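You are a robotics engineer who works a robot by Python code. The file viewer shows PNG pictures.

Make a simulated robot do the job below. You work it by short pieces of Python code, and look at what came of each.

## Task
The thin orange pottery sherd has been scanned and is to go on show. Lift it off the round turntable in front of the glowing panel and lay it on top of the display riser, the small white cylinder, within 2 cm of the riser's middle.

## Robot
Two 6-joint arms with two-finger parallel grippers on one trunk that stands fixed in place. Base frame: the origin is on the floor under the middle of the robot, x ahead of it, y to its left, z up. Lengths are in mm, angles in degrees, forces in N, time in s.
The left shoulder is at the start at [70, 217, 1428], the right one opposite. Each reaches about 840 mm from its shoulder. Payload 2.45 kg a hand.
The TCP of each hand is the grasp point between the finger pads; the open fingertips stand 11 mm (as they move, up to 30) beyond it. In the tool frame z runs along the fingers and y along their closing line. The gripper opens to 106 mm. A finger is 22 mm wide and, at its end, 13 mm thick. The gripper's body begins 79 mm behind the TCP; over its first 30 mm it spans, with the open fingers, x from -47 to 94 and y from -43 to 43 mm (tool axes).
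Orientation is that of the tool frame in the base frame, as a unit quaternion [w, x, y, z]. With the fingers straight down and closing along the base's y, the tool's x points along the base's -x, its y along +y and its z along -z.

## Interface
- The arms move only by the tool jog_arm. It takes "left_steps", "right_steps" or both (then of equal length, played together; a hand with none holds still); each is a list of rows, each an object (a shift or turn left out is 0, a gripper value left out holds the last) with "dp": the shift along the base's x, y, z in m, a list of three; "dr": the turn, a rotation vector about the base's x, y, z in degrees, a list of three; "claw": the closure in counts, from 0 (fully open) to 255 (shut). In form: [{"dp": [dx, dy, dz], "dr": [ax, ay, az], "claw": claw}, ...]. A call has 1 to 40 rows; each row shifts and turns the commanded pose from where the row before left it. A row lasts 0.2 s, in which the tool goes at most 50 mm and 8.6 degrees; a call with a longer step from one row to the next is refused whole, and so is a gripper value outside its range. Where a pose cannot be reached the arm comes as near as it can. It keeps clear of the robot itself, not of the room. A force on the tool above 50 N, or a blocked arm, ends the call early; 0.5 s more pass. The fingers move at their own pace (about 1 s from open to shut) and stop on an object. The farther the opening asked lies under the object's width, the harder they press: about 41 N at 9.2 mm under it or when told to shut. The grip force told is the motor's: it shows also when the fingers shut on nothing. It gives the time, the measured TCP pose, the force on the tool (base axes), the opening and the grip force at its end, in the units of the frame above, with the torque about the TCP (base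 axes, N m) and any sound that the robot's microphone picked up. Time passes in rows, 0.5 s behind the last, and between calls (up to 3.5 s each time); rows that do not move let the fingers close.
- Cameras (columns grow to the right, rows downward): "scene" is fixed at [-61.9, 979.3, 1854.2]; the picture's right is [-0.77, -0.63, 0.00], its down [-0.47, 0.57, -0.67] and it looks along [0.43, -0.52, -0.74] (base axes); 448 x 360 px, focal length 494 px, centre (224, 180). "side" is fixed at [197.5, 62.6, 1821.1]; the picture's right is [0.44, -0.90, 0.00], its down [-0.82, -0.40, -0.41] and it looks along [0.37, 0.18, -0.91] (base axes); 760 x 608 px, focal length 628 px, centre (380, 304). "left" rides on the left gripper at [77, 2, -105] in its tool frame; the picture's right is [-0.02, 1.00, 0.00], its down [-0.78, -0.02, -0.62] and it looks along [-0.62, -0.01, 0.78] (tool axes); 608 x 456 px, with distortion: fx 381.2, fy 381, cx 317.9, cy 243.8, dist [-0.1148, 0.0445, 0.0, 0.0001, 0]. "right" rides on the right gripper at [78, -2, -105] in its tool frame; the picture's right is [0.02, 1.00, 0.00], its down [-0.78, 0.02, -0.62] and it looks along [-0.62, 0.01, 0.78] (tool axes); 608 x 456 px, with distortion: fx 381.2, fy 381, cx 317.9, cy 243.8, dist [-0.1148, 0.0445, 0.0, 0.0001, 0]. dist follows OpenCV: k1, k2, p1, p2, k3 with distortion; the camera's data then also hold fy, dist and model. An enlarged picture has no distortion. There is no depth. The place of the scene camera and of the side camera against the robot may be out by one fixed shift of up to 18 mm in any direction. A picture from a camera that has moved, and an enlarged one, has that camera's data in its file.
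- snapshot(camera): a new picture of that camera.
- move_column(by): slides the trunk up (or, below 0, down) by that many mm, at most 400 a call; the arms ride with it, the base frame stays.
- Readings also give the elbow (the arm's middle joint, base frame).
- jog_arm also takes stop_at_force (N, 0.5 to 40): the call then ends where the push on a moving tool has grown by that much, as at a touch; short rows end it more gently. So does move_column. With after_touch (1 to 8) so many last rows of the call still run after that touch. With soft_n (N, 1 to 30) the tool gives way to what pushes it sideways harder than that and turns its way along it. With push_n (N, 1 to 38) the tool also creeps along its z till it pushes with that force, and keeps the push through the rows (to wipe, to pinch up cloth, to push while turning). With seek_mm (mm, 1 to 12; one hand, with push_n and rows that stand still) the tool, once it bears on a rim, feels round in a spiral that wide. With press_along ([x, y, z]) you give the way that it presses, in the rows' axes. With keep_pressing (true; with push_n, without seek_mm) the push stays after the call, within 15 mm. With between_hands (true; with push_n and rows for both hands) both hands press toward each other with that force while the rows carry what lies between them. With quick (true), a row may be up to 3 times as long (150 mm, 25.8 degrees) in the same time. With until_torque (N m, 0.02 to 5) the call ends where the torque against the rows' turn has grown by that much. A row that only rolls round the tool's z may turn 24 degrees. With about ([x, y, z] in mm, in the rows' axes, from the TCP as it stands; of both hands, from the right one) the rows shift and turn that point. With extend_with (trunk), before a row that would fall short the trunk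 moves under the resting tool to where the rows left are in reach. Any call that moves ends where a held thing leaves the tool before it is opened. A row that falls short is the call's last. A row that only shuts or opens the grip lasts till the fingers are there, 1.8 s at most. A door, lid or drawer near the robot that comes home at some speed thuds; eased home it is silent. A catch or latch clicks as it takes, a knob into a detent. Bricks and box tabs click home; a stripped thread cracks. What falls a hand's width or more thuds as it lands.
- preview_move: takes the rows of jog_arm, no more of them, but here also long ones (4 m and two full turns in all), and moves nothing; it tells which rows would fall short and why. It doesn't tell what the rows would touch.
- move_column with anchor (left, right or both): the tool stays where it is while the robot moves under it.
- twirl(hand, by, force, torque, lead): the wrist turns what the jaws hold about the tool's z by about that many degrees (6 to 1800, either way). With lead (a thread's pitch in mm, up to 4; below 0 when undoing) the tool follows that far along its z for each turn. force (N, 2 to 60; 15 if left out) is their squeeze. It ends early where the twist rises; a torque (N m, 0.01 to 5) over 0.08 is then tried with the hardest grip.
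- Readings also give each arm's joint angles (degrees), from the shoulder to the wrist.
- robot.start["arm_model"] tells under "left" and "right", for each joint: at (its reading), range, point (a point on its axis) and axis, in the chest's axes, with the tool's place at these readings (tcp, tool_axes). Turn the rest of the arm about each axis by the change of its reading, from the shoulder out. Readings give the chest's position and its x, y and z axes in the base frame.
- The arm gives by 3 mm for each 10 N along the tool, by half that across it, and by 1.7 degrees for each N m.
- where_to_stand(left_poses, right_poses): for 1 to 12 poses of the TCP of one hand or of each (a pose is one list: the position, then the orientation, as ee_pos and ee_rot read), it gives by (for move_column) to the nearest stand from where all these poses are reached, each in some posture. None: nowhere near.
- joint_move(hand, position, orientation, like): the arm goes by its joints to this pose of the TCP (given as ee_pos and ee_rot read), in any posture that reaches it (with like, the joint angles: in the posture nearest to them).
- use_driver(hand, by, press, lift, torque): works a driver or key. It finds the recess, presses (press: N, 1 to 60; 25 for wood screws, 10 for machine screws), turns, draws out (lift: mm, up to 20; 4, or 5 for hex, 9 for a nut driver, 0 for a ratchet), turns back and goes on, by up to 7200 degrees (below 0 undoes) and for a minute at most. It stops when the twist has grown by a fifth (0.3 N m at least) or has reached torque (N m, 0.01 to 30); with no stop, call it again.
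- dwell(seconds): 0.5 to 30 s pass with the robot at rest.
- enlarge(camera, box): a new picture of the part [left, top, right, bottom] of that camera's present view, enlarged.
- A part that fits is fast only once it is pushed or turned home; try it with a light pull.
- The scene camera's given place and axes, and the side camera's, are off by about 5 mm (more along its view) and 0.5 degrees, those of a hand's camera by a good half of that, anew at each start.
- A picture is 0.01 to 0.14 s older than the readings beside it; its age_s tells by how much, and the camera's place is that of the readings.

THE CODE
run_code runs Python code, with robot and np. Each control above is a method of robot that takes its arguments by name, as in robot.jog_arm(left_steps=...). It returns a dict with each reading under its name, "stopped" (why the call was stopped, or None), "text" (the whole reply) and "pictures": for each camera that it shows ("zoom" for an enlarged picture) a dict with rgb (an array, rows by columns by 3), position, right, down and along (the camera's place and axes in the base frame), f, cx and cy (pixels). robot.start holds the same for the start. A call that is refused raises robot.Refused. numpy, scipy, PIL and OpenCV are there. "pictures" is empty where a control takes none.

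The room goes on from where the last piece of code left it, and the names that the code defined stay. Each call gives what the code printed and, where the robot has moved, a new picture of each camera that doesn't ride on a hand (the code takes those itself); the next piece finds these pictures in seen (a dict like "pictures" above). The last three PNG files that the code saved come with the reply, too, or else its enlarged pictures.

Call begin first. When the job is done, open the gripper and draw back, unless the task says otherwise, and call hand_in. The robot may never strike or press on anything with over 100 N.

Request:
begin()

```text
The code runs in /workdir/runs/start0.
time_s: 0.0
left_ee_pos: [361.6, 486.3, 1007.8]
left_ee_rot: [-0.001, 0.001, 1.0, -0.001]
left_contact_force: [0.5, -1.0, 0.5]
left_torque: [0.0, -0.01, 0.0]
left_grip_width: 106.1
left_finger_force: 0.1
left_joint angles: [-34.3, 88.8, 0.0, 100.4, 81.8, -56.6, 12.5]
left_elbow: [92.4, 515.2, 1408.5]
right_ee_pos: [531.9, -215.1, 1027.7]
right_ee_rot: [-0.001, 0.0, 1.0, -0.001]
right_contact_force: [-0.6, -1.1, -0.2]
right_torque: [-0.02, -0.02, -0.01]
right_grip_width: 106.0
right_finger_force: 0.1
right_joint angles: [23.2, 0.1, 0.0, 86.0, 0.1, -109.1, 0.0]
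right_elbow: [214.7, -215.6, 1168.3]
trunk travel left (down, up): [-901.0, 39.0]
chest position: [3.1, 2.3, 1427.9]
chest axes: [[1.0, 0.0, -0.0025], [0.0, 1.0, -0.0013], [0.0025, 0.0013, 1.0]]
at 0 s; pictures: scene, side
```

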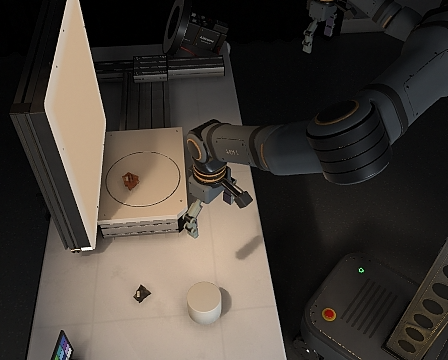

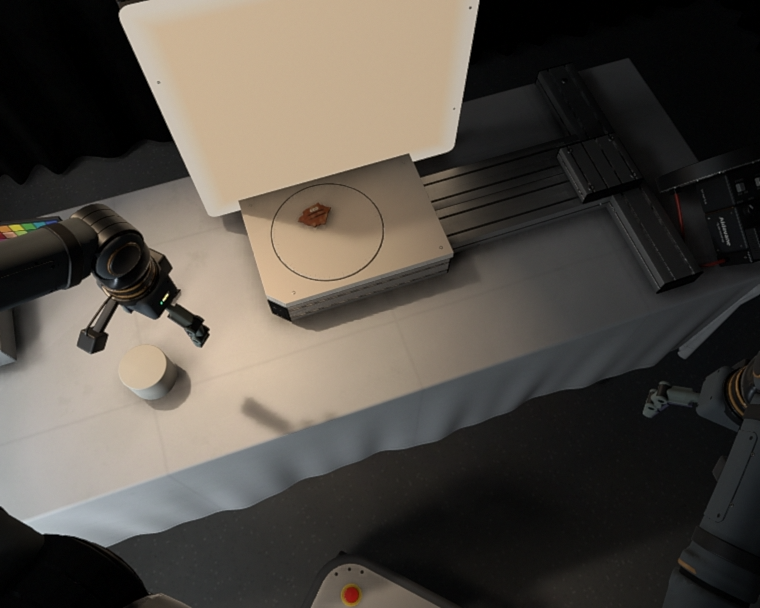

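```python
from PIL import Image
import cv2
print(robot.start.keys())
for k,v in robot.start['pictures'].items():
    print(k,{a:b for a,b in v.items() if a!='rgb'})
print(robot.start['arm_model'])
z1=robot.enlarge(camera='side',box=[275,180,365,252])
z2=robot.enlarge(camera='scene',box=[95,150,175,214])
l=robot.snapshot(camera='left')
Image.fromarray(z1['pictures']['zoom']['rgb']).save('a.png')
Image.fromarray(z2['pictures']['zoom']['rgb']).save('b.png')
Image.fromarray(l['pictures']['left']['rgb']).save('c.png')
for r in (z1,z2,l):
    for k,v in r['pictures'].items():
        print(k,{a:b for a,b in v.items() if a!='rgb'}, v['rgb'].shape)
```

```text
dict_keys(['stopped', 'text', 'time_s', 'left_ee_pos', 'left_ee_rot', 'left_contact_force', 'left_torque', 'left_grip_width', 'left_finger_force', 'left_joint angles', 'left_elbow', 'right_ee_pos', 'right_ee_rot', 'right_contact_force', 'right_torque', 'right_grip_width', 'right_finger_force', 'right_joint angles', 'right_elbow', 'trunk travel left (down, up)', 'chest position', 'chest axes', 'pictures', 'arm_model'])
scene {'position': array([ -61.9,  979.3, 1854.2]), 'right': array([-0.7749, -0.6321,  0.    ]), 'down': array([-0.467 ,  0.5725, -0.674 ]), 'along': array([ 0.426 , -0.5222, -0.7388]), 'f': 494.5, 'cx': 224.0, 'cy': 180.0, 'age_s': 0.049}
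right {'position': array([ 452.8, -217.8, 1130.8]), 'right': array([-0.0223,  0.9998, -0.0011]), 'down': array([0.7841, 0.0182, 0.6204]), 'along': array([ 0.6203,  0.013 , -0.7843]), 'f': 381.2, 'cx': 317.9, 'cy': 243.8, 'fy': 381.0, 'dist': array([-1.148e-01,  4.450e-02,  0.000e+00,  1.000e-04,  0.000e+00]), 'model': 'radial', 'age_s': 0.026}
left {'position': array([ 284.2,  489.2, 1112. ]), 'right': array([ 2.350e-02,  9.998e-01, -1.000e-04]), 'down': array([ 0.7847, -0.0184,  0.6197]), 'along': array([ 0.6195, -0.0147, -0.7849]), 'f': 381.2, 'cx': 317.9, 'cy': 243.8, 'fy': 381.0, 'dist': array([-1.148e-01,  4.450e-02,  0.000e+00,  1.000e-04,  0.000e+00]), 'model': 'radial', 'age_s': 0.045}
side {'position': array([ 197.5,   62.6, 1821.1]), 'right': array([ 0.4381, -0.8989,  0.    ]), 'down': array([-0.8194, -0.3994, -0.4112]), 'along': array([ 0.3697,  0.1802, -0.9115]), 'f': 628.1, 'cx': 380.0, 'cy': 304.0, 'age_s': 0.039}
{'left': {'at': [-34.28, 88.82, 0.0, 100.41, 81.84, -56.55, 12.49], 'range': [[-66.0, 170.0], [-23.0, 147.0], [0.0, 0.0], [2.0, 144.0], [-164.0, 164.0], [-115.0, 55.0], [-172.0, 172.0]], 'point': [[66.4, 145.8, 0.8], [66.4, 214.8, 0.9], [65.4, 304.1, -0.5], [87.5, 512.4, -20.4], [175.8, 522.9, -80.5], [354.7, 483.4, -200.9], [354.8, 483.5, -255.9]], 'axis': [[0.0, -1.0, -0.0013], [0.8277, 0.0007, -0.5612], [0.0, 0.0, 0.0], [-0.5611, -0.0195, -0.8275], [-0.8161, 0.18, 0.5491], [-0.2164, -0.9763, -0.0017], [-0.0028, -0.0011, 1.0]], 'slides': [False, False, False, False, False, False, False], 'tcp': [355.3, 483.7, -417.9], 'tool_axes': [[-1.0, 0.0002, -0.0028], [0.0002, 1.0, 0.0011], [0.0028, 0.0011, -1.0]]}, 'right': {'at': [23.21, 0.07, 0.0, 85.95, 0.09, -109.07, 0.02], 'range': [[-66.0, 170.0], [-23.0, 147.0], [0.0, 0.0], [2.0, 144.0], [-164.0, 164.0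], [-115.0, 55.0], [-172.0, 172.0]], 'point': [[66.4, -149.5, 0.4], [66.4, -218.6, 0.3], [101.8, -218.6, -81.6], [211.5, -218.6, -261.2], [318.7, -218.6, -255.0], [525.6, -218.7, -182.5], [525.8, -218.6, -237.5]], 'axis': [[0.0, -1.0, -0.0013], [-0.9181, 0.0005, -0.3964], [0.0, 0.0, 0.0], [-0.0005, -1.0, -0.0003], [0.9438, -0.0005, 0.3306], [0.0001, -1.0, -0.0017], [0.0041, 0.0017, -1.0]], 'slides': [False, False, False, False, False, False, False], 'tcp': [526.5, -218.4, -399.5], 'tool_axes': [[-1.0, 0.0003, -0.0041], [0.0003, 1.0, 0.0017], [0.0041, 0.0017, -1.0]]}}
zoom {'position': array([ 197.5,   62.6, 1821.1]), 'right': array([ 0.4381, -0.8989,  0.    ]), 'down': array([-0.8194, -0.3994, -0.4112]), 'along': array([ 0.3697,  0.1802, -0.9115]), 'f': 5303.7, 'cx': 886.7, 'cy': 1047.1, 'age_s': 0.039} (608, 760, 3)
zoom {'position': array([ -61.9,  979.3, 1854.2]), 'right': array([-0.7749, -0.6321,  0.    ]), 'down': array([-0.467 ,  0.5725, -0.674 ]), 'along': array([ 0.426 , -0.5222, -0.7388]), 'f': 2769.5, 'cx': 722.4, 'cy': 168.8, 'age_s': 0.049} (360, 448, 3)
left {'position': array([ 284.2,  489.2, 1112. ]), 'right': array([ 2.350e-02,  9.998e-01, -1.000e-04]), 'down': array([ 0.7847, -0.0184,  0.6197]), 'along': array([ 0.6195, -0.0147, -0.7849]), 'f': 381.2, 'cx': 317.9, 'cy': 243.8, 'fy': 381.0, 'dist': array([-1.148e-01,  4.450e-02,  0.000e+00,  1.000e-04,  0.000e+00]), 'model': 'radial', 'age_s': 0.045} (456, 608, 3)
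at 0 s; pictures: a.png, b.png, c.png
```

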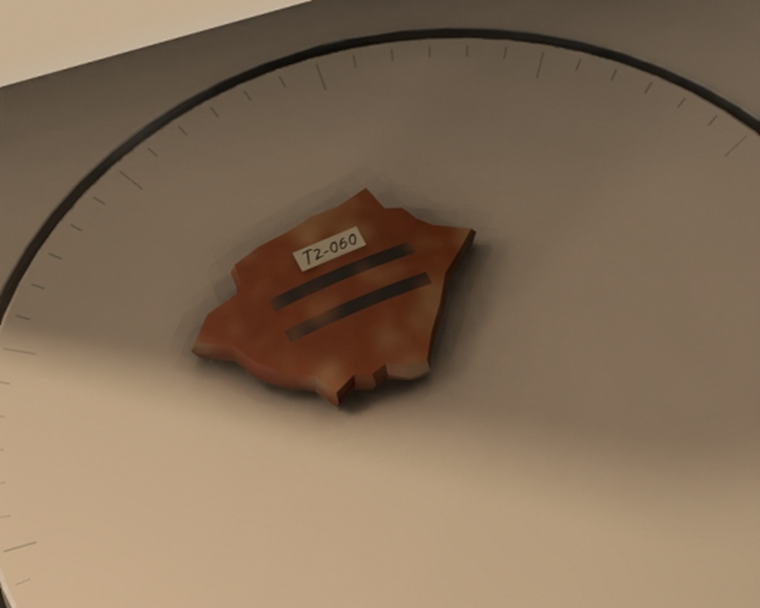

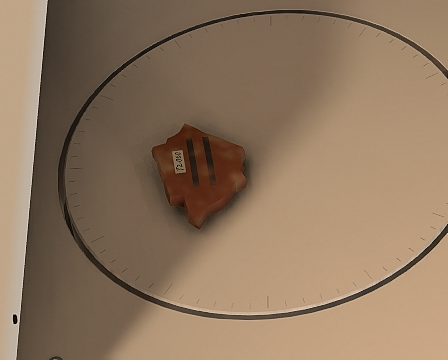

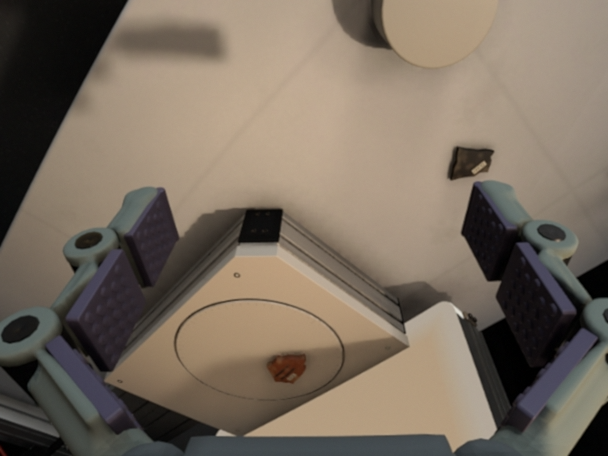

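```python
from scipy.spatial.transform import Rotation as Rot
def ray(p,u,v):
    if 'dist' in p and p.get('dist') is not None:
        K=np.array([[p['f'],0,p['cx']],[0,p.get('fy',p['f']),p['cy']],[0,0,1]])
        x,y=cv2.undistortPoints(np.array([[[u,v]]],float),K,np.array(p['dist']))[0,0]
    else:
        x=(u-p['cx'])/p['f'];y=(v-p['cy'])/p['f']
    d=p['along']+x*p['right']+y*p['down']
    return np.array(p['position']),d/np.linalg.norm(d)
def tri(*obs):
    A=np.zeros((3,3));b=np.zeros(3);rs=[]
    for p,u,v in obs:
        o,d=ray(p,u,v);M=np.eye(3)-np.outer(d,d);A+=M;b+=M@o;rs.append((o,M))
    X=np.linalg.solve(A,b)
    return X.round(1),[round(float(np.linalg.norm(M@(X-o))),1) for o,M in rs]
def atz(p,u,v,z):
    o,d=ray(p,u,v);return o+d*(z-o[2])/d[2]
def proj(p,X):
    d=np.array(X)-p['position'];x=d@p['right']/(d@p['along']);y=d@p['down']/(d@p['along'])
    if 'dist' in p and p.get('dist') is not None:
        r2=x*x+y*y;k=p['dist'];s=1+k[0]*r2+k[1]*r2*r2;x*=s;y*=s
    return np.array([p['cx']+p['f']*x,p['cy']+p.get('fy',p['f'])*y])
Z1=z1['pictures']['zoom'];Z2=z2['pictures']['zoom'];L=l['pictures']['left']
S=robot.start['pictures']['side'];C=robot.start['pictures']['scene']
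print('label',tri((Z1,329,248),(Z2,178,162)),tri((Z1,329,248),(Z2,178,162),(L,291,377)))
print('tipA',tri((Z1,193,350),(Z2,198,227)))
print('tipB',tri((Z1,472,230),(Z2,185,124)))
print('tipC',tri((Z1,366,189),(Z2,153,149)))
print('riser',tri((S,143,366),(C,204,296)))
print('panel corner',tri((S,212,215),(C,90,249)))
print('box corner',tri((S,241,201),(C,100,221),(L,408,346)))
print('box corner2',tri((S,453,255),(C,181,127),(L,105,381)))
z3=robot.enlarge(camera='side',box=[90,320,215,420])
z4=robot.enlarge(camera='scene',box=[120,250,245,350])
z5=robot.enlarge(camera='left',box=[240,333,336,405])
Image.fromarray(z3['pictures']['zoom']['rgb']).save('a.png')
Image.fromarray(z4['pictures']['zoom']['rgb']).save('b.png')
Image.fromarray(z5['pictures']['zoom']['rgb']).save('c.png')
```

```text
label (array([708.7, 443. , 863.5]), [6.6, 6.6]) (array([712.4, 443.7, 851.3]), [4.4, 11.7, 8.0])
tipA (array([678.4, 460.6, 853.6]), [6.4, 6.4])
tipB (array([729.5, 419.9, 857.4]), [6.7, 6.7])
tipC (array([726.2, 443.7, 861.5]), [6.5, 6.5])
riser (array([330.7, 564.5, 829.2]), [4.7, 4.7])
panel corner (array([647.1, 636.6, 803.5]), [9.5, 9.5])
box corner (array([672. , 582.6, 837.2]), [1.5, 10.1, 10.8])
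box corner2 (array([748.3, 181. , 837.1]), [7.8, 14.7, 7.6])
at 0 s; pictures: a.png, b.png, c.png
```

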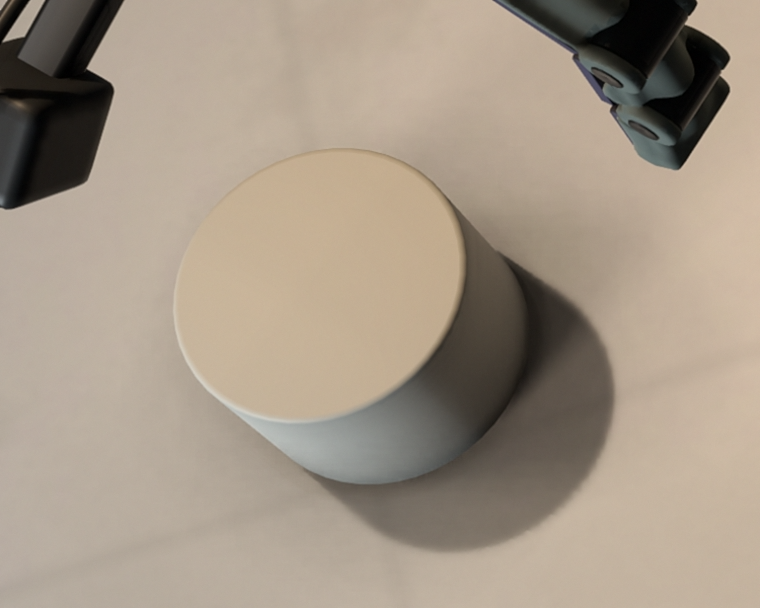

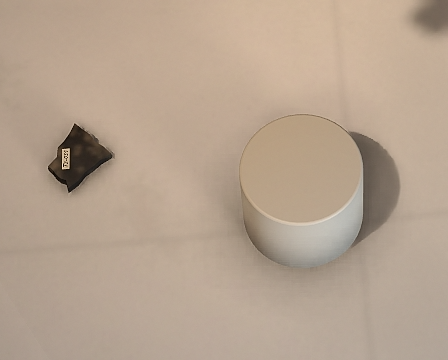

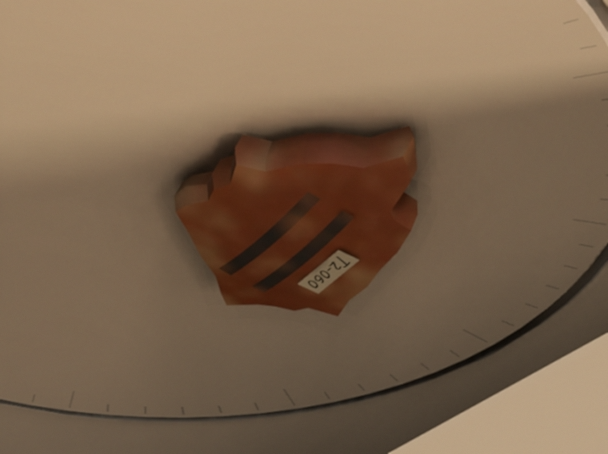

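```python
for n,(u,v) in dict(boxBL=(241,201),boxBR=(409,154),boxFR=(453,255),boxFL=(289,307),boxFL2=(268,298),ttL=(271,233),ttR=(384,229),ttT=(328,183),ttB=(328,281)).items():
    print(n,atz(S,u,v,842).round(0))
for n,(u,v) in dict(boxBL=(408,346),boxFR=(105,381),boxFL=(241,253),boxFL2=(277,254),ttL=(175,343),ttR=(344,355),ttT=(255,299),ttB=(265,400),panel=(245,435)).items():
    print(n,atz(L,u,v,842).round(0))
Image.fromarray(cv2.resize(np.clip((C['rgb']/255.)**0.6*255,0,255).astype(np.uint8),None,fx=2.5,fy=2.5,interpolation=cv2.INTER_CUBIC)).save('a.png')
Image.fromarray(cv2.resize(np.clip((S['rgb']/255.)**0.6*255,0,255).astype(np.uint8),None,fx=1.6,fy=1.6,interpolation=cv2.INTER_CUBIC)).save('b.png')
Image.fromarray(robot.start['pictures']['right']['rgb']).save('c.png')
```

```text
boxBL [670. 578. 842.]
boxBR [902. 344. 842.]
boxFR [737. 182. 842.]
boxFL [522. 393. 842.]
boxFL2 [521. 434. 842.]
ttL [635. 494. 842.]
ttR [731. 315. 842.]
ttT [775. 453. 842.]
ttB [594. 357. 842.]
boxBL [652. 586. 842.]
boxFR [726. 192. 842.]
boxFL [506. 413. 842.]
boxFL2 [508. 446. 842.]
ttL [641. 314. 842.]
ttR [666. 511. 842.]
ttT [568. 418. 842.]
ttB [770. 405. 842.]
panel [879. 360. 842.]
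at 0 s; pictures: a.png, b.png, c.png
```

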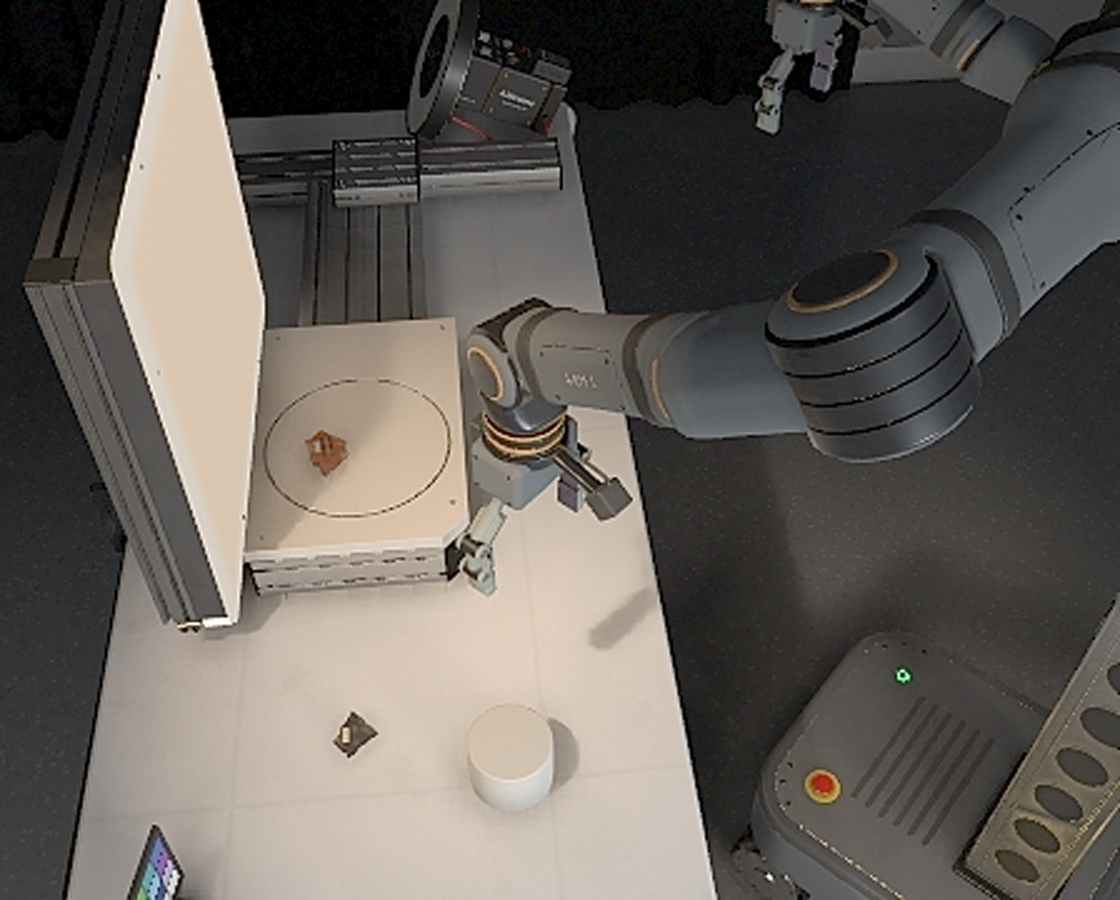

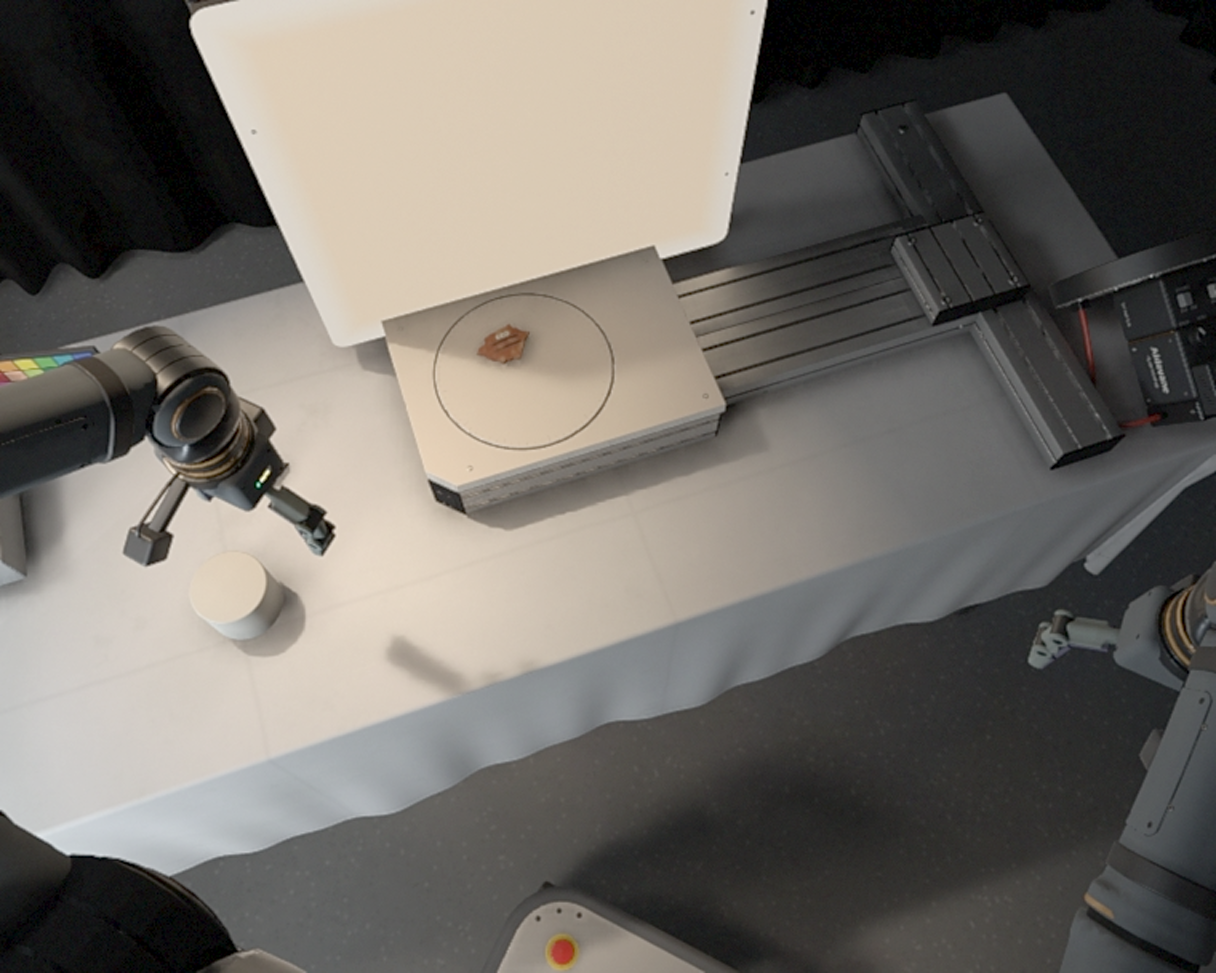

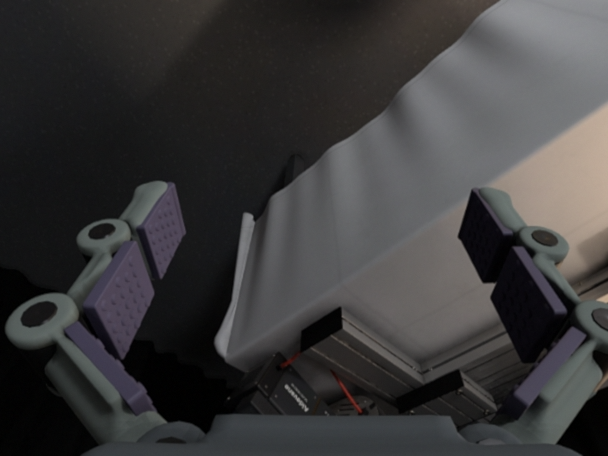

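```python
print('panel top corner',tri((S,121,12),(C,45,105)))
print('panel screw',tri((S,159,82),(C,57,166/2.5+0)) )
def q2R(q): return Rot.from_quat([q[1],q[2],q[3],q[0]])
def R2q(R):
    q=R.as_quat();return [q[3],q[0],q[1],q[2]]
R0=Rot.from_matrix(np.diag([-1.,1,-1]))
def ori(yaw,tilt=0):
    # tilt>0: the fingers point forward (away from the camera side), body leans back
    return Rot.from_euler('z',yaw,degrees=True)*Rot.from_euler('y',-tilt,degrees=True)*R0
st={'r':robot.start}
cmd={'p':np.array(robot.start['left_ee_pos'],float),'R':q2R(robot.start['left_ee_rot'])}
def rows_to(p,R,step=25,astep=5,claw=None,frm=None):
    p0,Ra=frm if frm else (cmd['p'],cmd['R'])
    dp=np.array(p,float)-p0;dr=(R*Ra.inv()).as_rotvec(degrees=True)
    n=int(max(1,np.ceil(np.linalg.norm(dp)/step),np.ceil(np.linalg.norm(dr)/astep)))
    rows=[{'dp':list(dp/n/1000),'dr':list(dr/n)} for i in range(n)]
    if claw is not None:
        for r in rows:r['claw']=claw
    return rows
def show(r):
    print({k:r[k] for k in ['stopped','time_s','left_ee_pos','left_ee_rot','left_contact_force','left_torque','left_grip_width','left_finger_force','left_joint angles','left_elbow'] if k in r})
print(ori(45,10).as_matrix().round(2))
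rows=rows_to([560,350,990],ori(45))
print(robot.preview_move(left_steps=rows)['text'])
for t in (0,10,20):
    print(robot.where_to_stand(left_poses=[[695,445,850]+R2q(ori(45,t)),[695,445,920]+R2q(ori(45,t)),[325,570,835]+R2q(ori(45,t))])['text'])
```

```text
panel top corner (array([ 641.5,  632. , 1270. ]), [6.4, 6.4])
panel screw (array([ 619.3,  562.2, 1283.3]), [60.1, 60.1])
[[-0.7  -0.71  0.12]
 [-0.7   0.71  0.12]
 [-0.17  0.   -0.98]]
every row is in reach
by: None
by: None
by: None
at 0 s; pictures: scene, side
```

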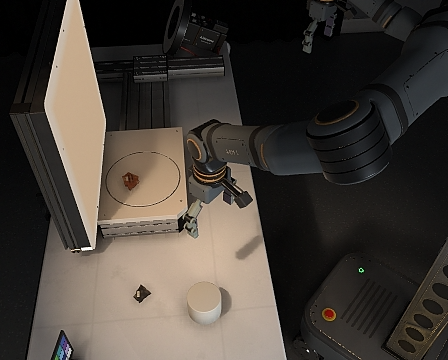

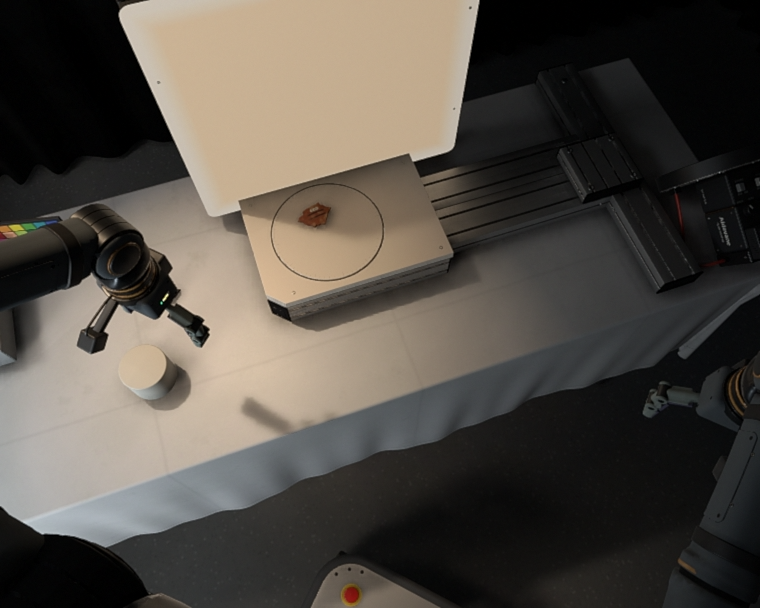

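```python
for yaw in (0,20,45):
    for t in (0,10,15,20,25,30,40):
        print(yaw,t,robot.where_to_stand(left_poses=[[695,445,850]+R2q(ori(yaw,t))])['text'].replace('\n',' '), '| riser', robot.where_to_stand(left_poses=[[325,570,835]+R2q(ori(yaw,t))])['text'].replace('\n',' '))
for u,v in [(25,520),(170,474),(420,388),(700,297),(630,59)]:
    print(atz(S,u,v,760).round())
```

```text
0 0 by: None | riser by: -100.0
0 10 by: None | riser by: -100.0
0 15 by: None | riser by: -700.0
0 20 by: None | riser by: -700.0
0 25 by: -400.0 | riser by: 0.0
0 30 by: -400.0 | riser by: 0.0
0 40 by: -400.0 | riser by: 0.0
20 0 by: None | riser by: -100.0
20 10 by: None | riser by: -100.0
20 15 by: None | riser by: -700.0
20 20 by: None | riser by: -700.0
20 25 by: -400.0 | riser by: 0.0
20 30 by: -400.0 | riser by: 0.0
20 40 by: -400.0 | riser by: 0.0
45 0 by: None | riser by: -100.0
45 10 by: None | riser by: -100.0
45 15 by: None | riser by: -100.0
45 20 by: None | riser by: -100.0
45 25 by: -400.0 | riser by: -100.0
45 30 by: -400.0 | riser by: -100.0
45 40 by: -400.0 | riser by: -100.0
[ 37. 618. 760.]
[199. 449. 760.]
[514. 139. 760.]
[ 902. -257.  760.]
[1418.   32.  760.]
at 0 s; pictures: scene, side
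```

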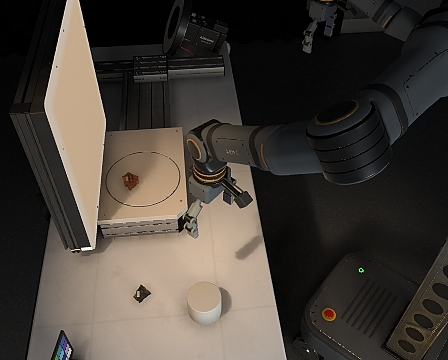

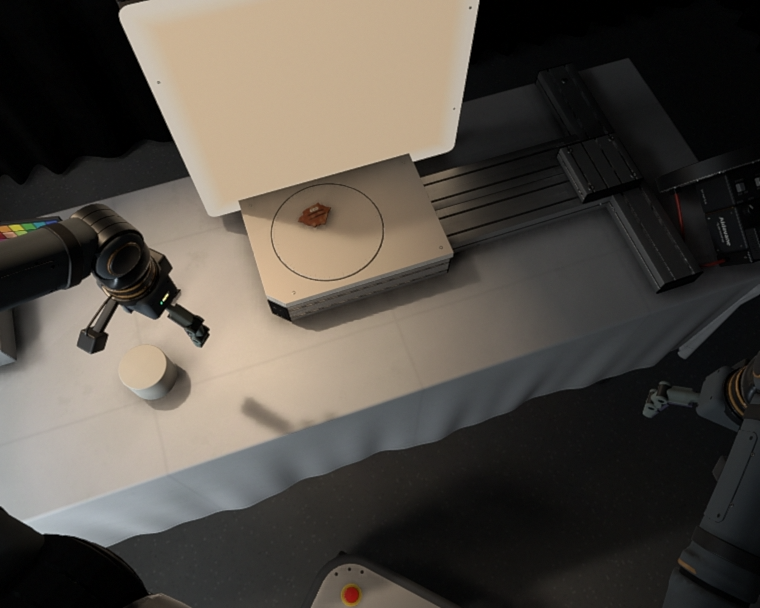

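```python
def go(p,R,step=25,astep=5,claw=None,tail=1,**kw):
    rows=rows_to(p,R,step,astep,claw)
    pv=robot.preview_move(left_steps=rows)['text']
    if 'every row is in reach' not in pv:
        print('NOT MOVED:',pv);return None
    rows=rows+[{'dp':[0,0,0]}]*tail
    r=robot.jog_arm(left_steps=rows,**kw)
    if r['stopped'] is None: cmd['p']=np.array(p,float);cmd['R']=R
    else:
        cmd['p']=np.array(r['left_ee_pos'],float);cmd['R']=q2R(r['left_ee_rot']);print(r['text'])
    st['r']=r;show(r);return r
def snap(cam='left',name=None):
    p=robot.snapshot(camera=cam)['pictures'][cam]
    if name: Image.fromarray(p['rgb']).save(name)
    return p
def zoom(cam,X,half=50,name=None,base=None):
    p=base if base is not None else snap(cam)
    u,v=proj(p,X);H,W=p['rgb'].shape[:2];hv=half*H/W
    u=min(max(u,half),W-half);v=min(max(v,hv),H-hv)
    z=robot.enlarge(camera=cam,box=[int(u-half),int(v-hv),int(u+half),int(v+hv)])['pictures']['zoom']
    if name: Image.fromarray(z['rgb']).save(name)
    return z
r=go([540,400,990],ori(20,5))
L1=snap('left','a.png')
ZL1=zoom('left',[695,445,850],60,'b.png',L1)
```

```text
{'stopped': None, 'time_s': 3.3, 'left_ee_pos': [535.7, 400.1, 991.1], 'left_ee_rot': [0.041, -0.174, 0.984, 0.009], 'left_contact_force': [-0.9, 0.3, 0.5], 'left_torque': [0.02, -0.06, -0.02], 'left_grip_width': 106.1, 'left_finger_force': 0.0, 'left_joint angles': [21.4, 25.5, 0.0, 75.7, 22.7, -93.5, 13.6], 'left_elbow': [197.2, 344.1, 1190.4]}
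at 3 s; pictures: scene, side, a.png, b.png
```

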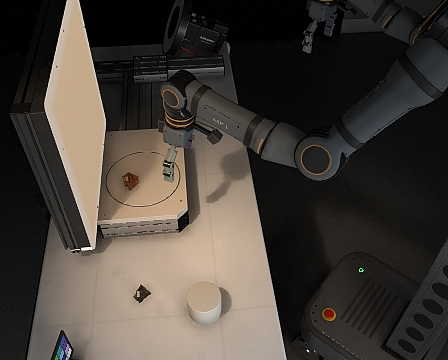

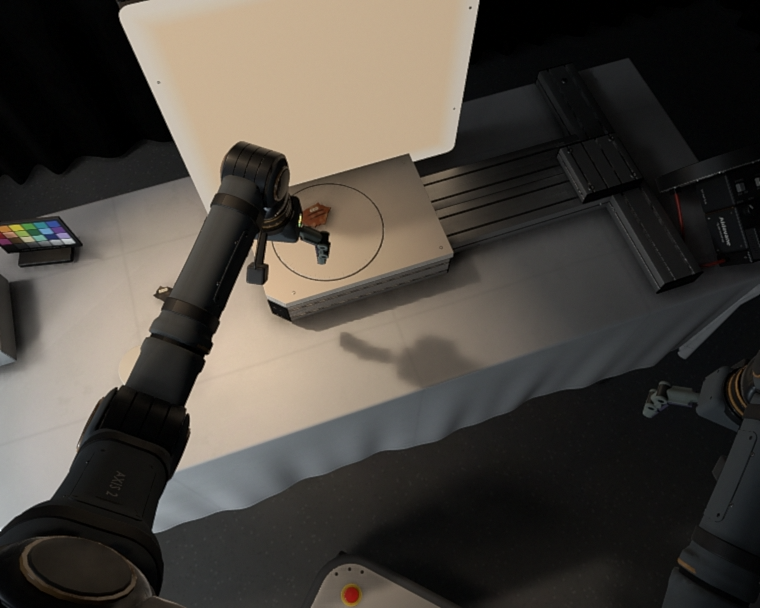

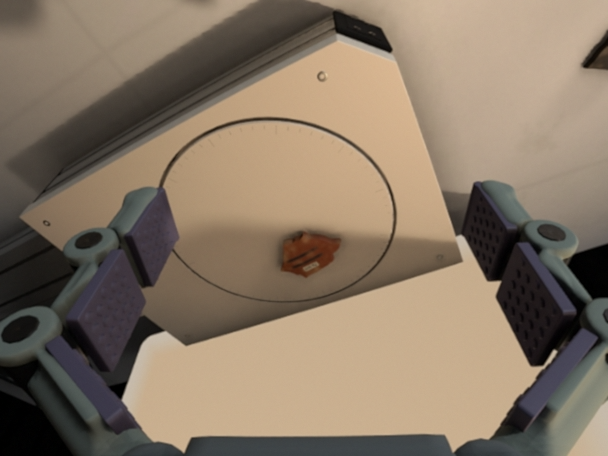

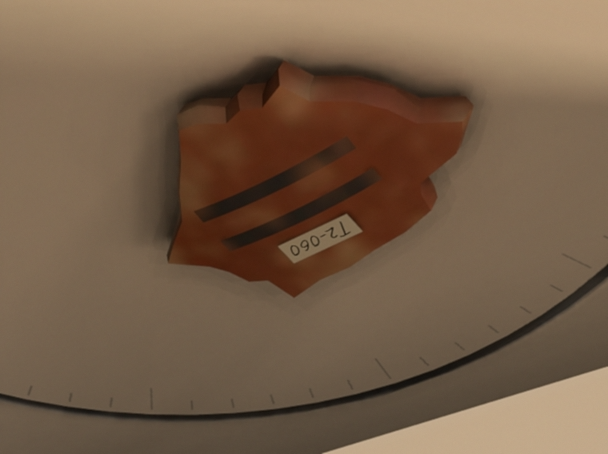

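```python
r=go([560,400,960],ori(20,15))
r=robot.move_column(by=-200,anchor='left');print(r['text'])
L2=snap('left','a.png')
ZL2=zoom('left',[695,445,850],60,'b.png',L2)
```

```text
{'stopped': None, 'time_s': 4.5, 'left_ee_pos': [554.9, 400.6, 960.9], 'left_ee_rot': [0.129, -0.172, 0.977, 0.022], 'left_contact_force': [0.3, 0.1, 0.7], 'left_torque': [0.01, -0.02, 0.0], 'left_grip_width': 106.1, 'left_finger_force': 0.1, 'left_joint angles': [17.1, 23.8, 0.0, 75.9, 19.0, -79.4, 14.6], 'left_elbow': [175.3, 339.4, 1175.6]}
time_s: 8.0
left_ee_pos: [557.2, 399.1, 961.3]
left_ee_rot: [0.129, -0.172, 0.976, 0.022]
left_contact_force: [0.7, 0.4, -0.2]
left_torque: [0.01, -0.04, 0.01]
left_grip_width: 106.1
left_finger_force: 0.1
left_joint angles: [27.8, 33.0, 0.0, 95.2, 28.5, -107.8, 20.7]
left_elbow: [216.3, 381.5, 1024.5]
right_ee_pos: [532.7, -215.0, 826.9]
right_ee_rot: [-0.001, 0.0, 1.0, -0.001]
right_contact_force: [-1.4, -0.6, -0.5]
right_torque: [0.0, -0.01, -0.01]
right_grip_width: 106.0
right_finger_force: 0.0
right_joint angles: [23.2, 0.0, 0.0, 86.0, -0.1, -109.1, 0.0]
right_elbow: [213.9, -219.1, 969.3]
trunk travel left (down, up): [-701.0, 239.0]
chest position: [3.8, 1.1, 1229.1]
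chest axes: [[1.0, 0.0, -0.0033], [0.0, 1.0, -0.0008], [0.0033, 0.0008, 1.0]]
at 8 s; pictures: scene, side, a.png, b.png
```

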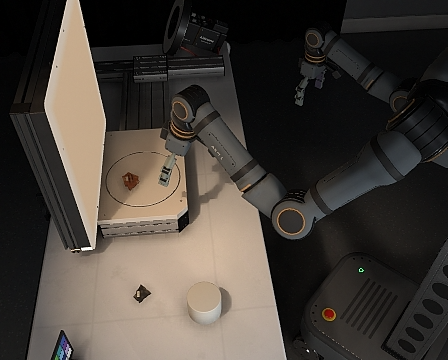

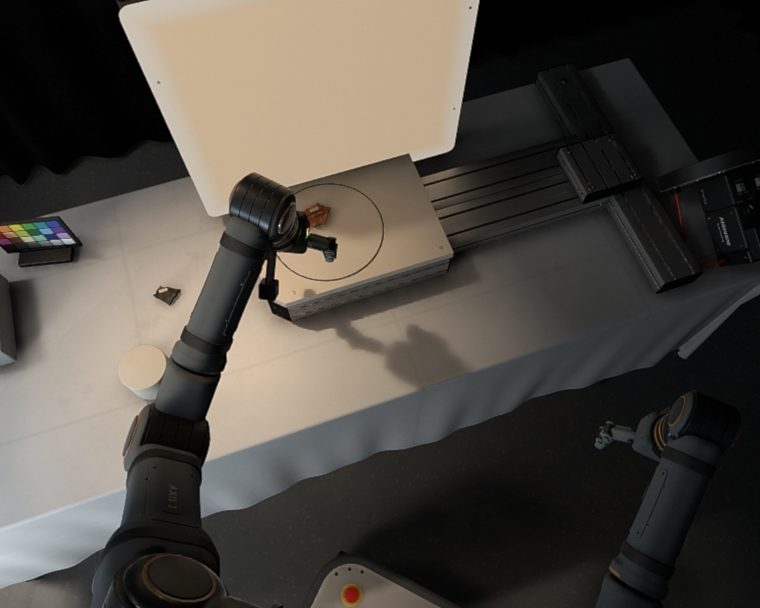

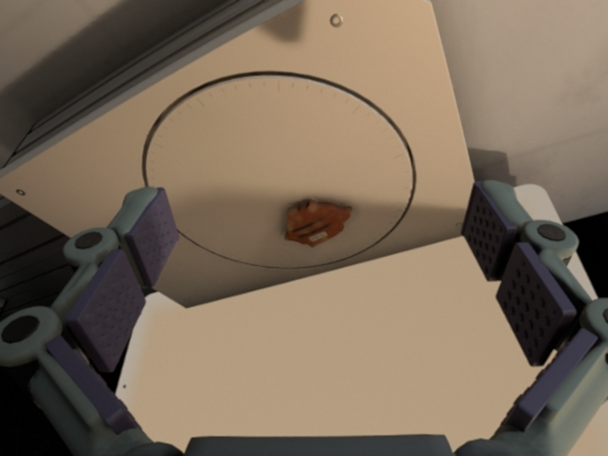

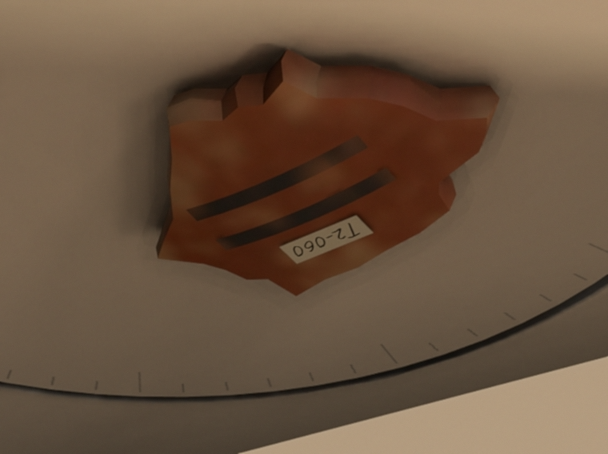

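```python
r=go([630,340,935],ori(55,15))
L3=snap('left','c.png')
ZL3=zoom('left',[695,445,850],70,'a.png',L3)
r=go([600,460,935],ori(-5,15))
L4=snap('left')
ZL4=zoom('left',[695,445,850],70,'b.png',L4)
```

```text
{'stopped': None, 'time_s': 11.0, 'left_ee_pos': [627.6, 338.6, 935.3], 'left_ee_rot': [0.117, -0.458, 0.879, 0.063], 'left_contact_force': [0.2, 0.6, -1.0], 'left_torque': [0.01, 0.02, 0.03], 'left_grip_width': 106.1, 'left_finger_force': 0.0, 'left_joint angles': [42.3, 10.4, 0.0, 73.4, -4.0, -105.9, 47.4], 'left_elbow': [288.5, 269.8, 1033.1]}
{'stopped': None, 'time_s': 15.1, 'left_ee_pos': [596.3, 458.9, 936.9], 'left_ee_rot': [0.129, 0.043, 0.991, -0.005], 'left_contact_force': [0.3, 0.5, -0.9], 'left_torque': [0.01, 0.0, -0.03], 'left_grip_width': 106.1, 'left_finger_force': 0.1, 'left_joint angles': [36.3, 35.7, 0.0, 72.8, 34.3, -97.2, -14.8], 'left_elbow': [236.4, 391.0, 1051.6]}
at 15 s; pictures: scene, side, c.png, a.png, b.png
```

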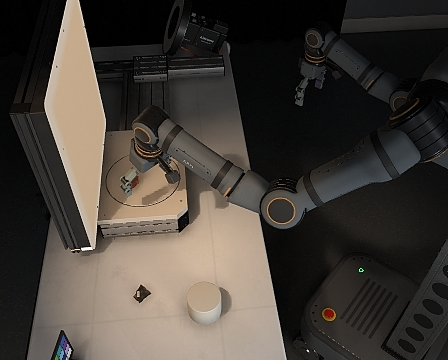

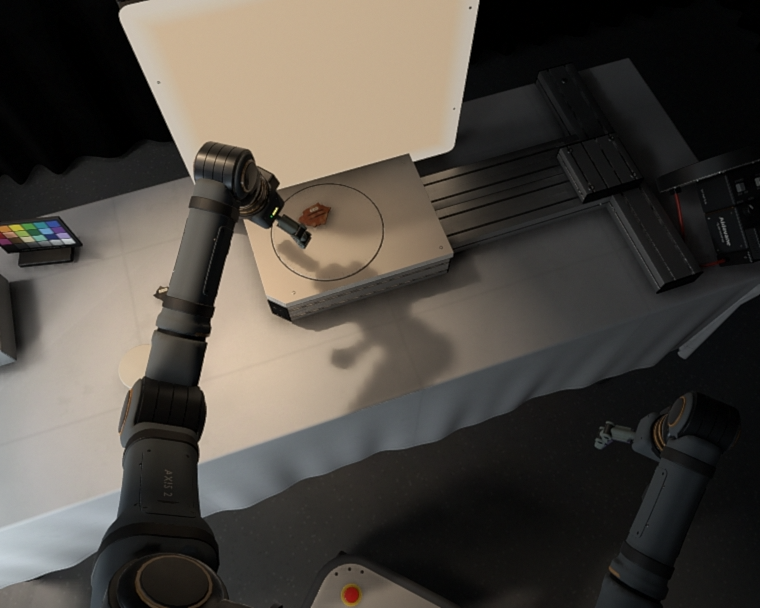

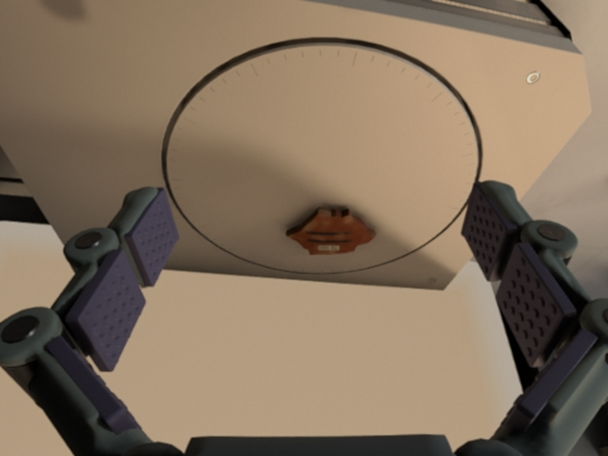

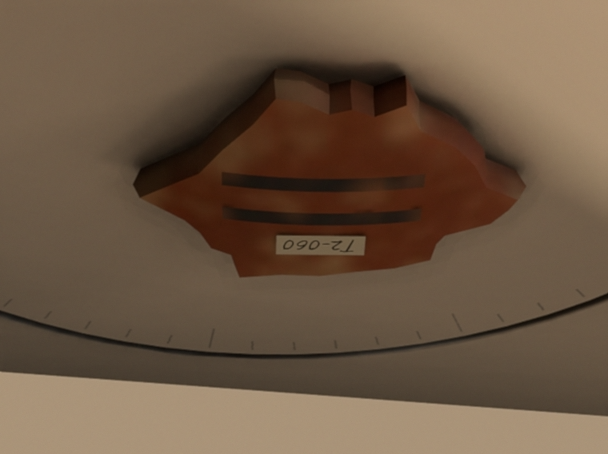

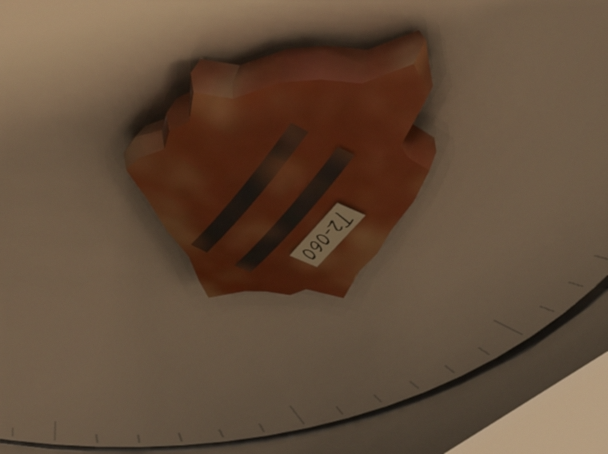

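```python
V=[ZL1,ZL2,ZL3,ZL4]
pts=dict(B=[(168,262),(157,257),(140,197),(209,297)],
C=[(295,296),(297,295),(240,277),(344,297)],
D=[(431,209),(450,209),(431,260),(431,167)],
A=[(467,121),(490,118),(518,199),(417,63)],
E=[(279,87),(283,82),(407,105),(193,92)],
F=[(180,127),(170,126),(275,99),(128,167)],
l1=[(278,247),(280,246),(276,235),(291,254)],
l2=[(347,214),(357,215),(365,236),(339,203)],
l3=[(362,231),(373,231),(365,255),(365,214)],
l4=[(293,263),(296,263),(277,254),(316,267)],
Ab=[(472,103),(498,96),(525,186),(423,33)],
Eb=[(283,61),(288,49),(405,74),(201,58)],
Fb=[(184,103),(174,94),(277,70),(131,142)])
P={}
for k,v in pts.items():
    P[k],e=tri(*[(p,*uv) for p,uv in zip(V,v)]);print(k,P[k],e)
print('screw',tri((L,237,275),(L1,322,76),(L2,336,20),(L3,533,77)))
print('screw2',tri((L,120,381),(L1,46,223),(L2,20,192)))
print('screw3',tri((L,388,348),(L1,440,258),(L3,433,281)))
print('corner',tri((L,408,346),(L1,462,262),(L3,444,290)))
def ortho(p,c,z,half=60,s=5):
    n=2*half*s
    g=(np.arange(n)-n/2)/s
    X=c[0]-g[:,None]+0*g[None,:];Y=c[1]-g[None,:]+0*g[:,None]
    d=np.stack([X,Y,np.full_like(X,z)],-1)-p['position']
    w=d@p['along'];x=d@p['right']/w;y=d@p['down']/w
    if p.get('dist') is not None:
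        r2=x*x+y*y;k=p['dist'];q=1+k[0]*r2+k[1]*r2*r2;x=x*q;y=y*q
    return cv2.remap(p['rgb'],(p['cx']+p['f']*x).astype('f4'),(p['cy']+p.get('fy',p['f'])*y).astype('f4'),cv2.INTER_LINEAR)
zz=np.mean([P[k][2] for k in 'ABCDEF'])
c=np.mean([P[k] for k in 'ABCDEF'],0);print(c)
im=np.vstack([np.hstack([ortho(ZL1,c,zz,50,5),ortho(ZL3,c,zz,50,5)]),np.hstack([ortho(ZL4,c,zz,50,5),ortho(Z1,c+[12,-8,0],zz,50,5)])])
Image.fromarray(np.clip((im/255.)**0.7*255,0,255).astype(np.uint8)).save('a.png')
```

```text
B [715.7 425.2 845.7] [0.6, 0.4, 0.4, 0.5]
C [712.2 449.1 850.5] [0.5, 0.2, 0.3, 0.4]
D [682.7 465.5 849.8] [0.8, 0.2, 0.4, 0.6]
A [664.5 465.1 845.4] [0.4, 0.1, 0.3, 0.2]
E [666.1 431.7 846.2] [0.8, 0.2, 0.3, 0.5]
F [682.1 418.4 845.4] [0.5, 0.2, 0.4, 0.5]
l1 [699.2 441.9 851.2] [0.8, 0.2, 0.3, 0.4]
l2 [687.1 451.  851.5] [0.7, 0.2, 0.3, 0.4]
l3 [689.6 454.7 852.1] [0.8, 0.3, 0.4, 0.5]
l4 [701.7 445.5 852.1] [0.7, 0.3, 0.4, 0.5]
Ab [663.1 466.1 841.7] [0.7, 0.1, 0.5, 0.9]
Eb [666.4 432.4 838.9] [0.9, 0.2, 0.3, 0.5]
Fb [681.7 418.5 839.6] [0.4, 0.5, 0.3, 0.4]
screw (array([535.8, 403.5, 839.2]), [0.8, 0.3, 0.8, 0.2])
screw2 (array([734. , 207.7, 836.2]), [0.5, 0.1, 0.6])
screw3 (array([657.3, 562.9, 839.8]), [0.1, 0.4, 0.5])
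corner (array([655.6, 586.6, 839.2]), [0.1, 0.6, 0.5])
[687.21666667 442.5        847.16666667]
at 15 s; pictures: a.png
```

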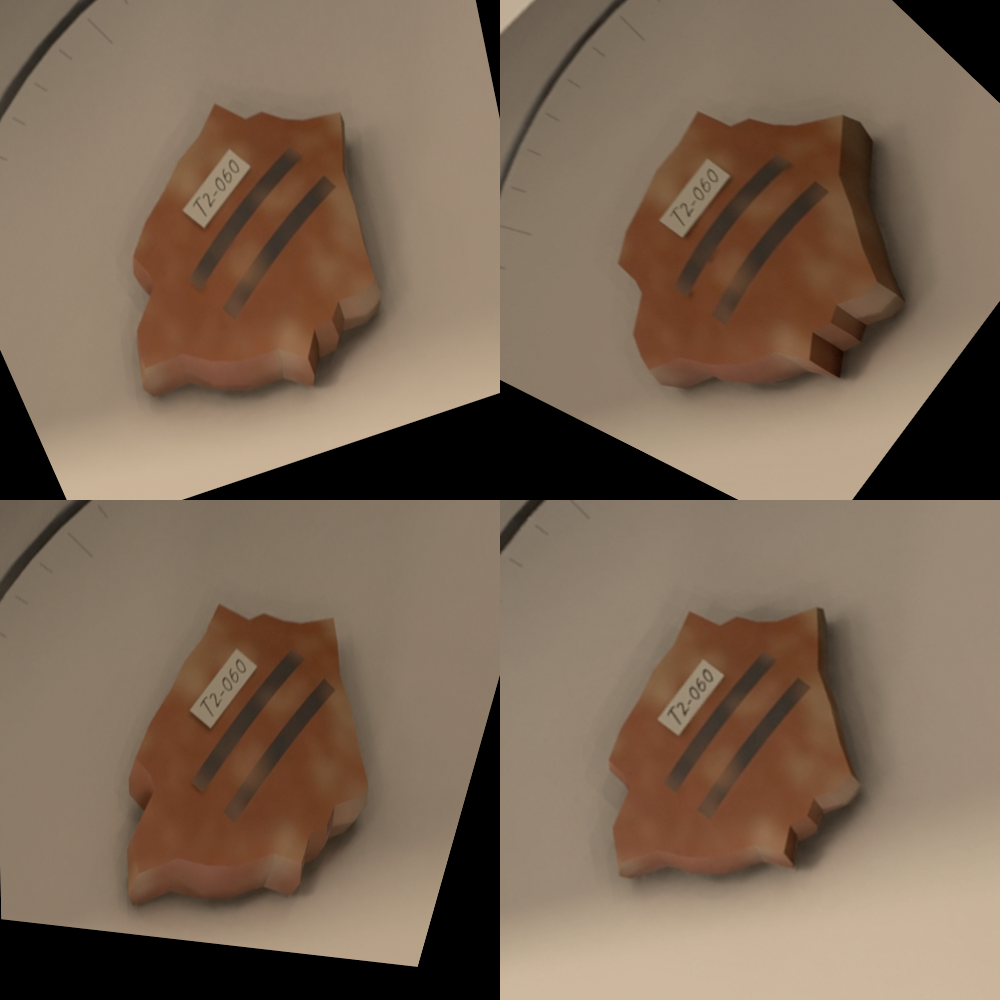

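```python
r=go([630,420,915],ori(17,20))
cal={}
ims=[]
for c_ in (100,145):
    r=robot.jog_arm(left_steps=[{'claw':c_},{'claw':c_},{'claw':c_}]);show(r)
    p=snap('left');zz_=robot.enlarge(camera='left',box=[190,110,450,305])['pictures']['zoom']
    cal[c_]=(r,p,zz_)
    Image.fromarray(zz_['rgb']).save(f'f{c_}.png')
for t in (14,16,18,20,22,25):
    print(t,robot.preview_move(left_steps=rows_to([692,443,862],ori(17,t)))['text'])
```

```text
{'stopped': None, 'time_s': 16.9, 'left_ee_pos': [625.3, 418.6, 916.0], 'left_ee_rot': [0.171, -0.146, 0.974, 0.027], 'left_contact_force': [0.1, 0.6, -1.3], 'left_torque': [0.01, 0.0, 0.03], 'left_grip_width': 106.1, 'left_finger_force': 0.0, 'left_joint angles': [34.7, 26.2, 0.0, 76.0, 19.4, -92.2, 9.7], 'left_elbow': [247.8, 346.4, 1030.2]}
{'stopped': None, 'time_s': 18.1, 'left_ee_pos': [626.7, 420.3, 917.1], 'left_ee_rot': [0.171, -0.146, 0.974, 0.027], 'left_contact_force': [0.0, 0.1, 0.4], 'left_torque': [0.04, 0.0, 0.01], 'left_grip_width': 64.4, 'left_finger_force': 0.1, 'left_joint angles': [34.9, 26.3, 0.0, 75.9, 19.5, -92.3, 9.6], 'left_elbow': [247.9, 349.4, 1025.6]}
{'stopped': None, 'time_s': 19.3, 'left_ee_pos': [627.1, 420.2, 916.7], 'left_ee_rot': [0.17, -0.146, 0.974, 0.027], 'left_contact_force': [0.1, 1.2, 0.6], 'left_torque': [-0.02, 0.04, 0.02], 'left_grip_width': 45.7, 'left_finger_force': 0.0, 'left_joint angles': [35.0, 26.2, 0.0, 75.7, 19.4, -92.2, 9.5], 'left_elbow': [246.4, 351.1, 1027.5]}
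14 every row is in reach
16 every row is in reach
18 every row is in reach
20 every row is in reach
22 every row is in reach
25 every row is in reach
at 19 s; pictures: scene, side, f100.png, f145.png
```

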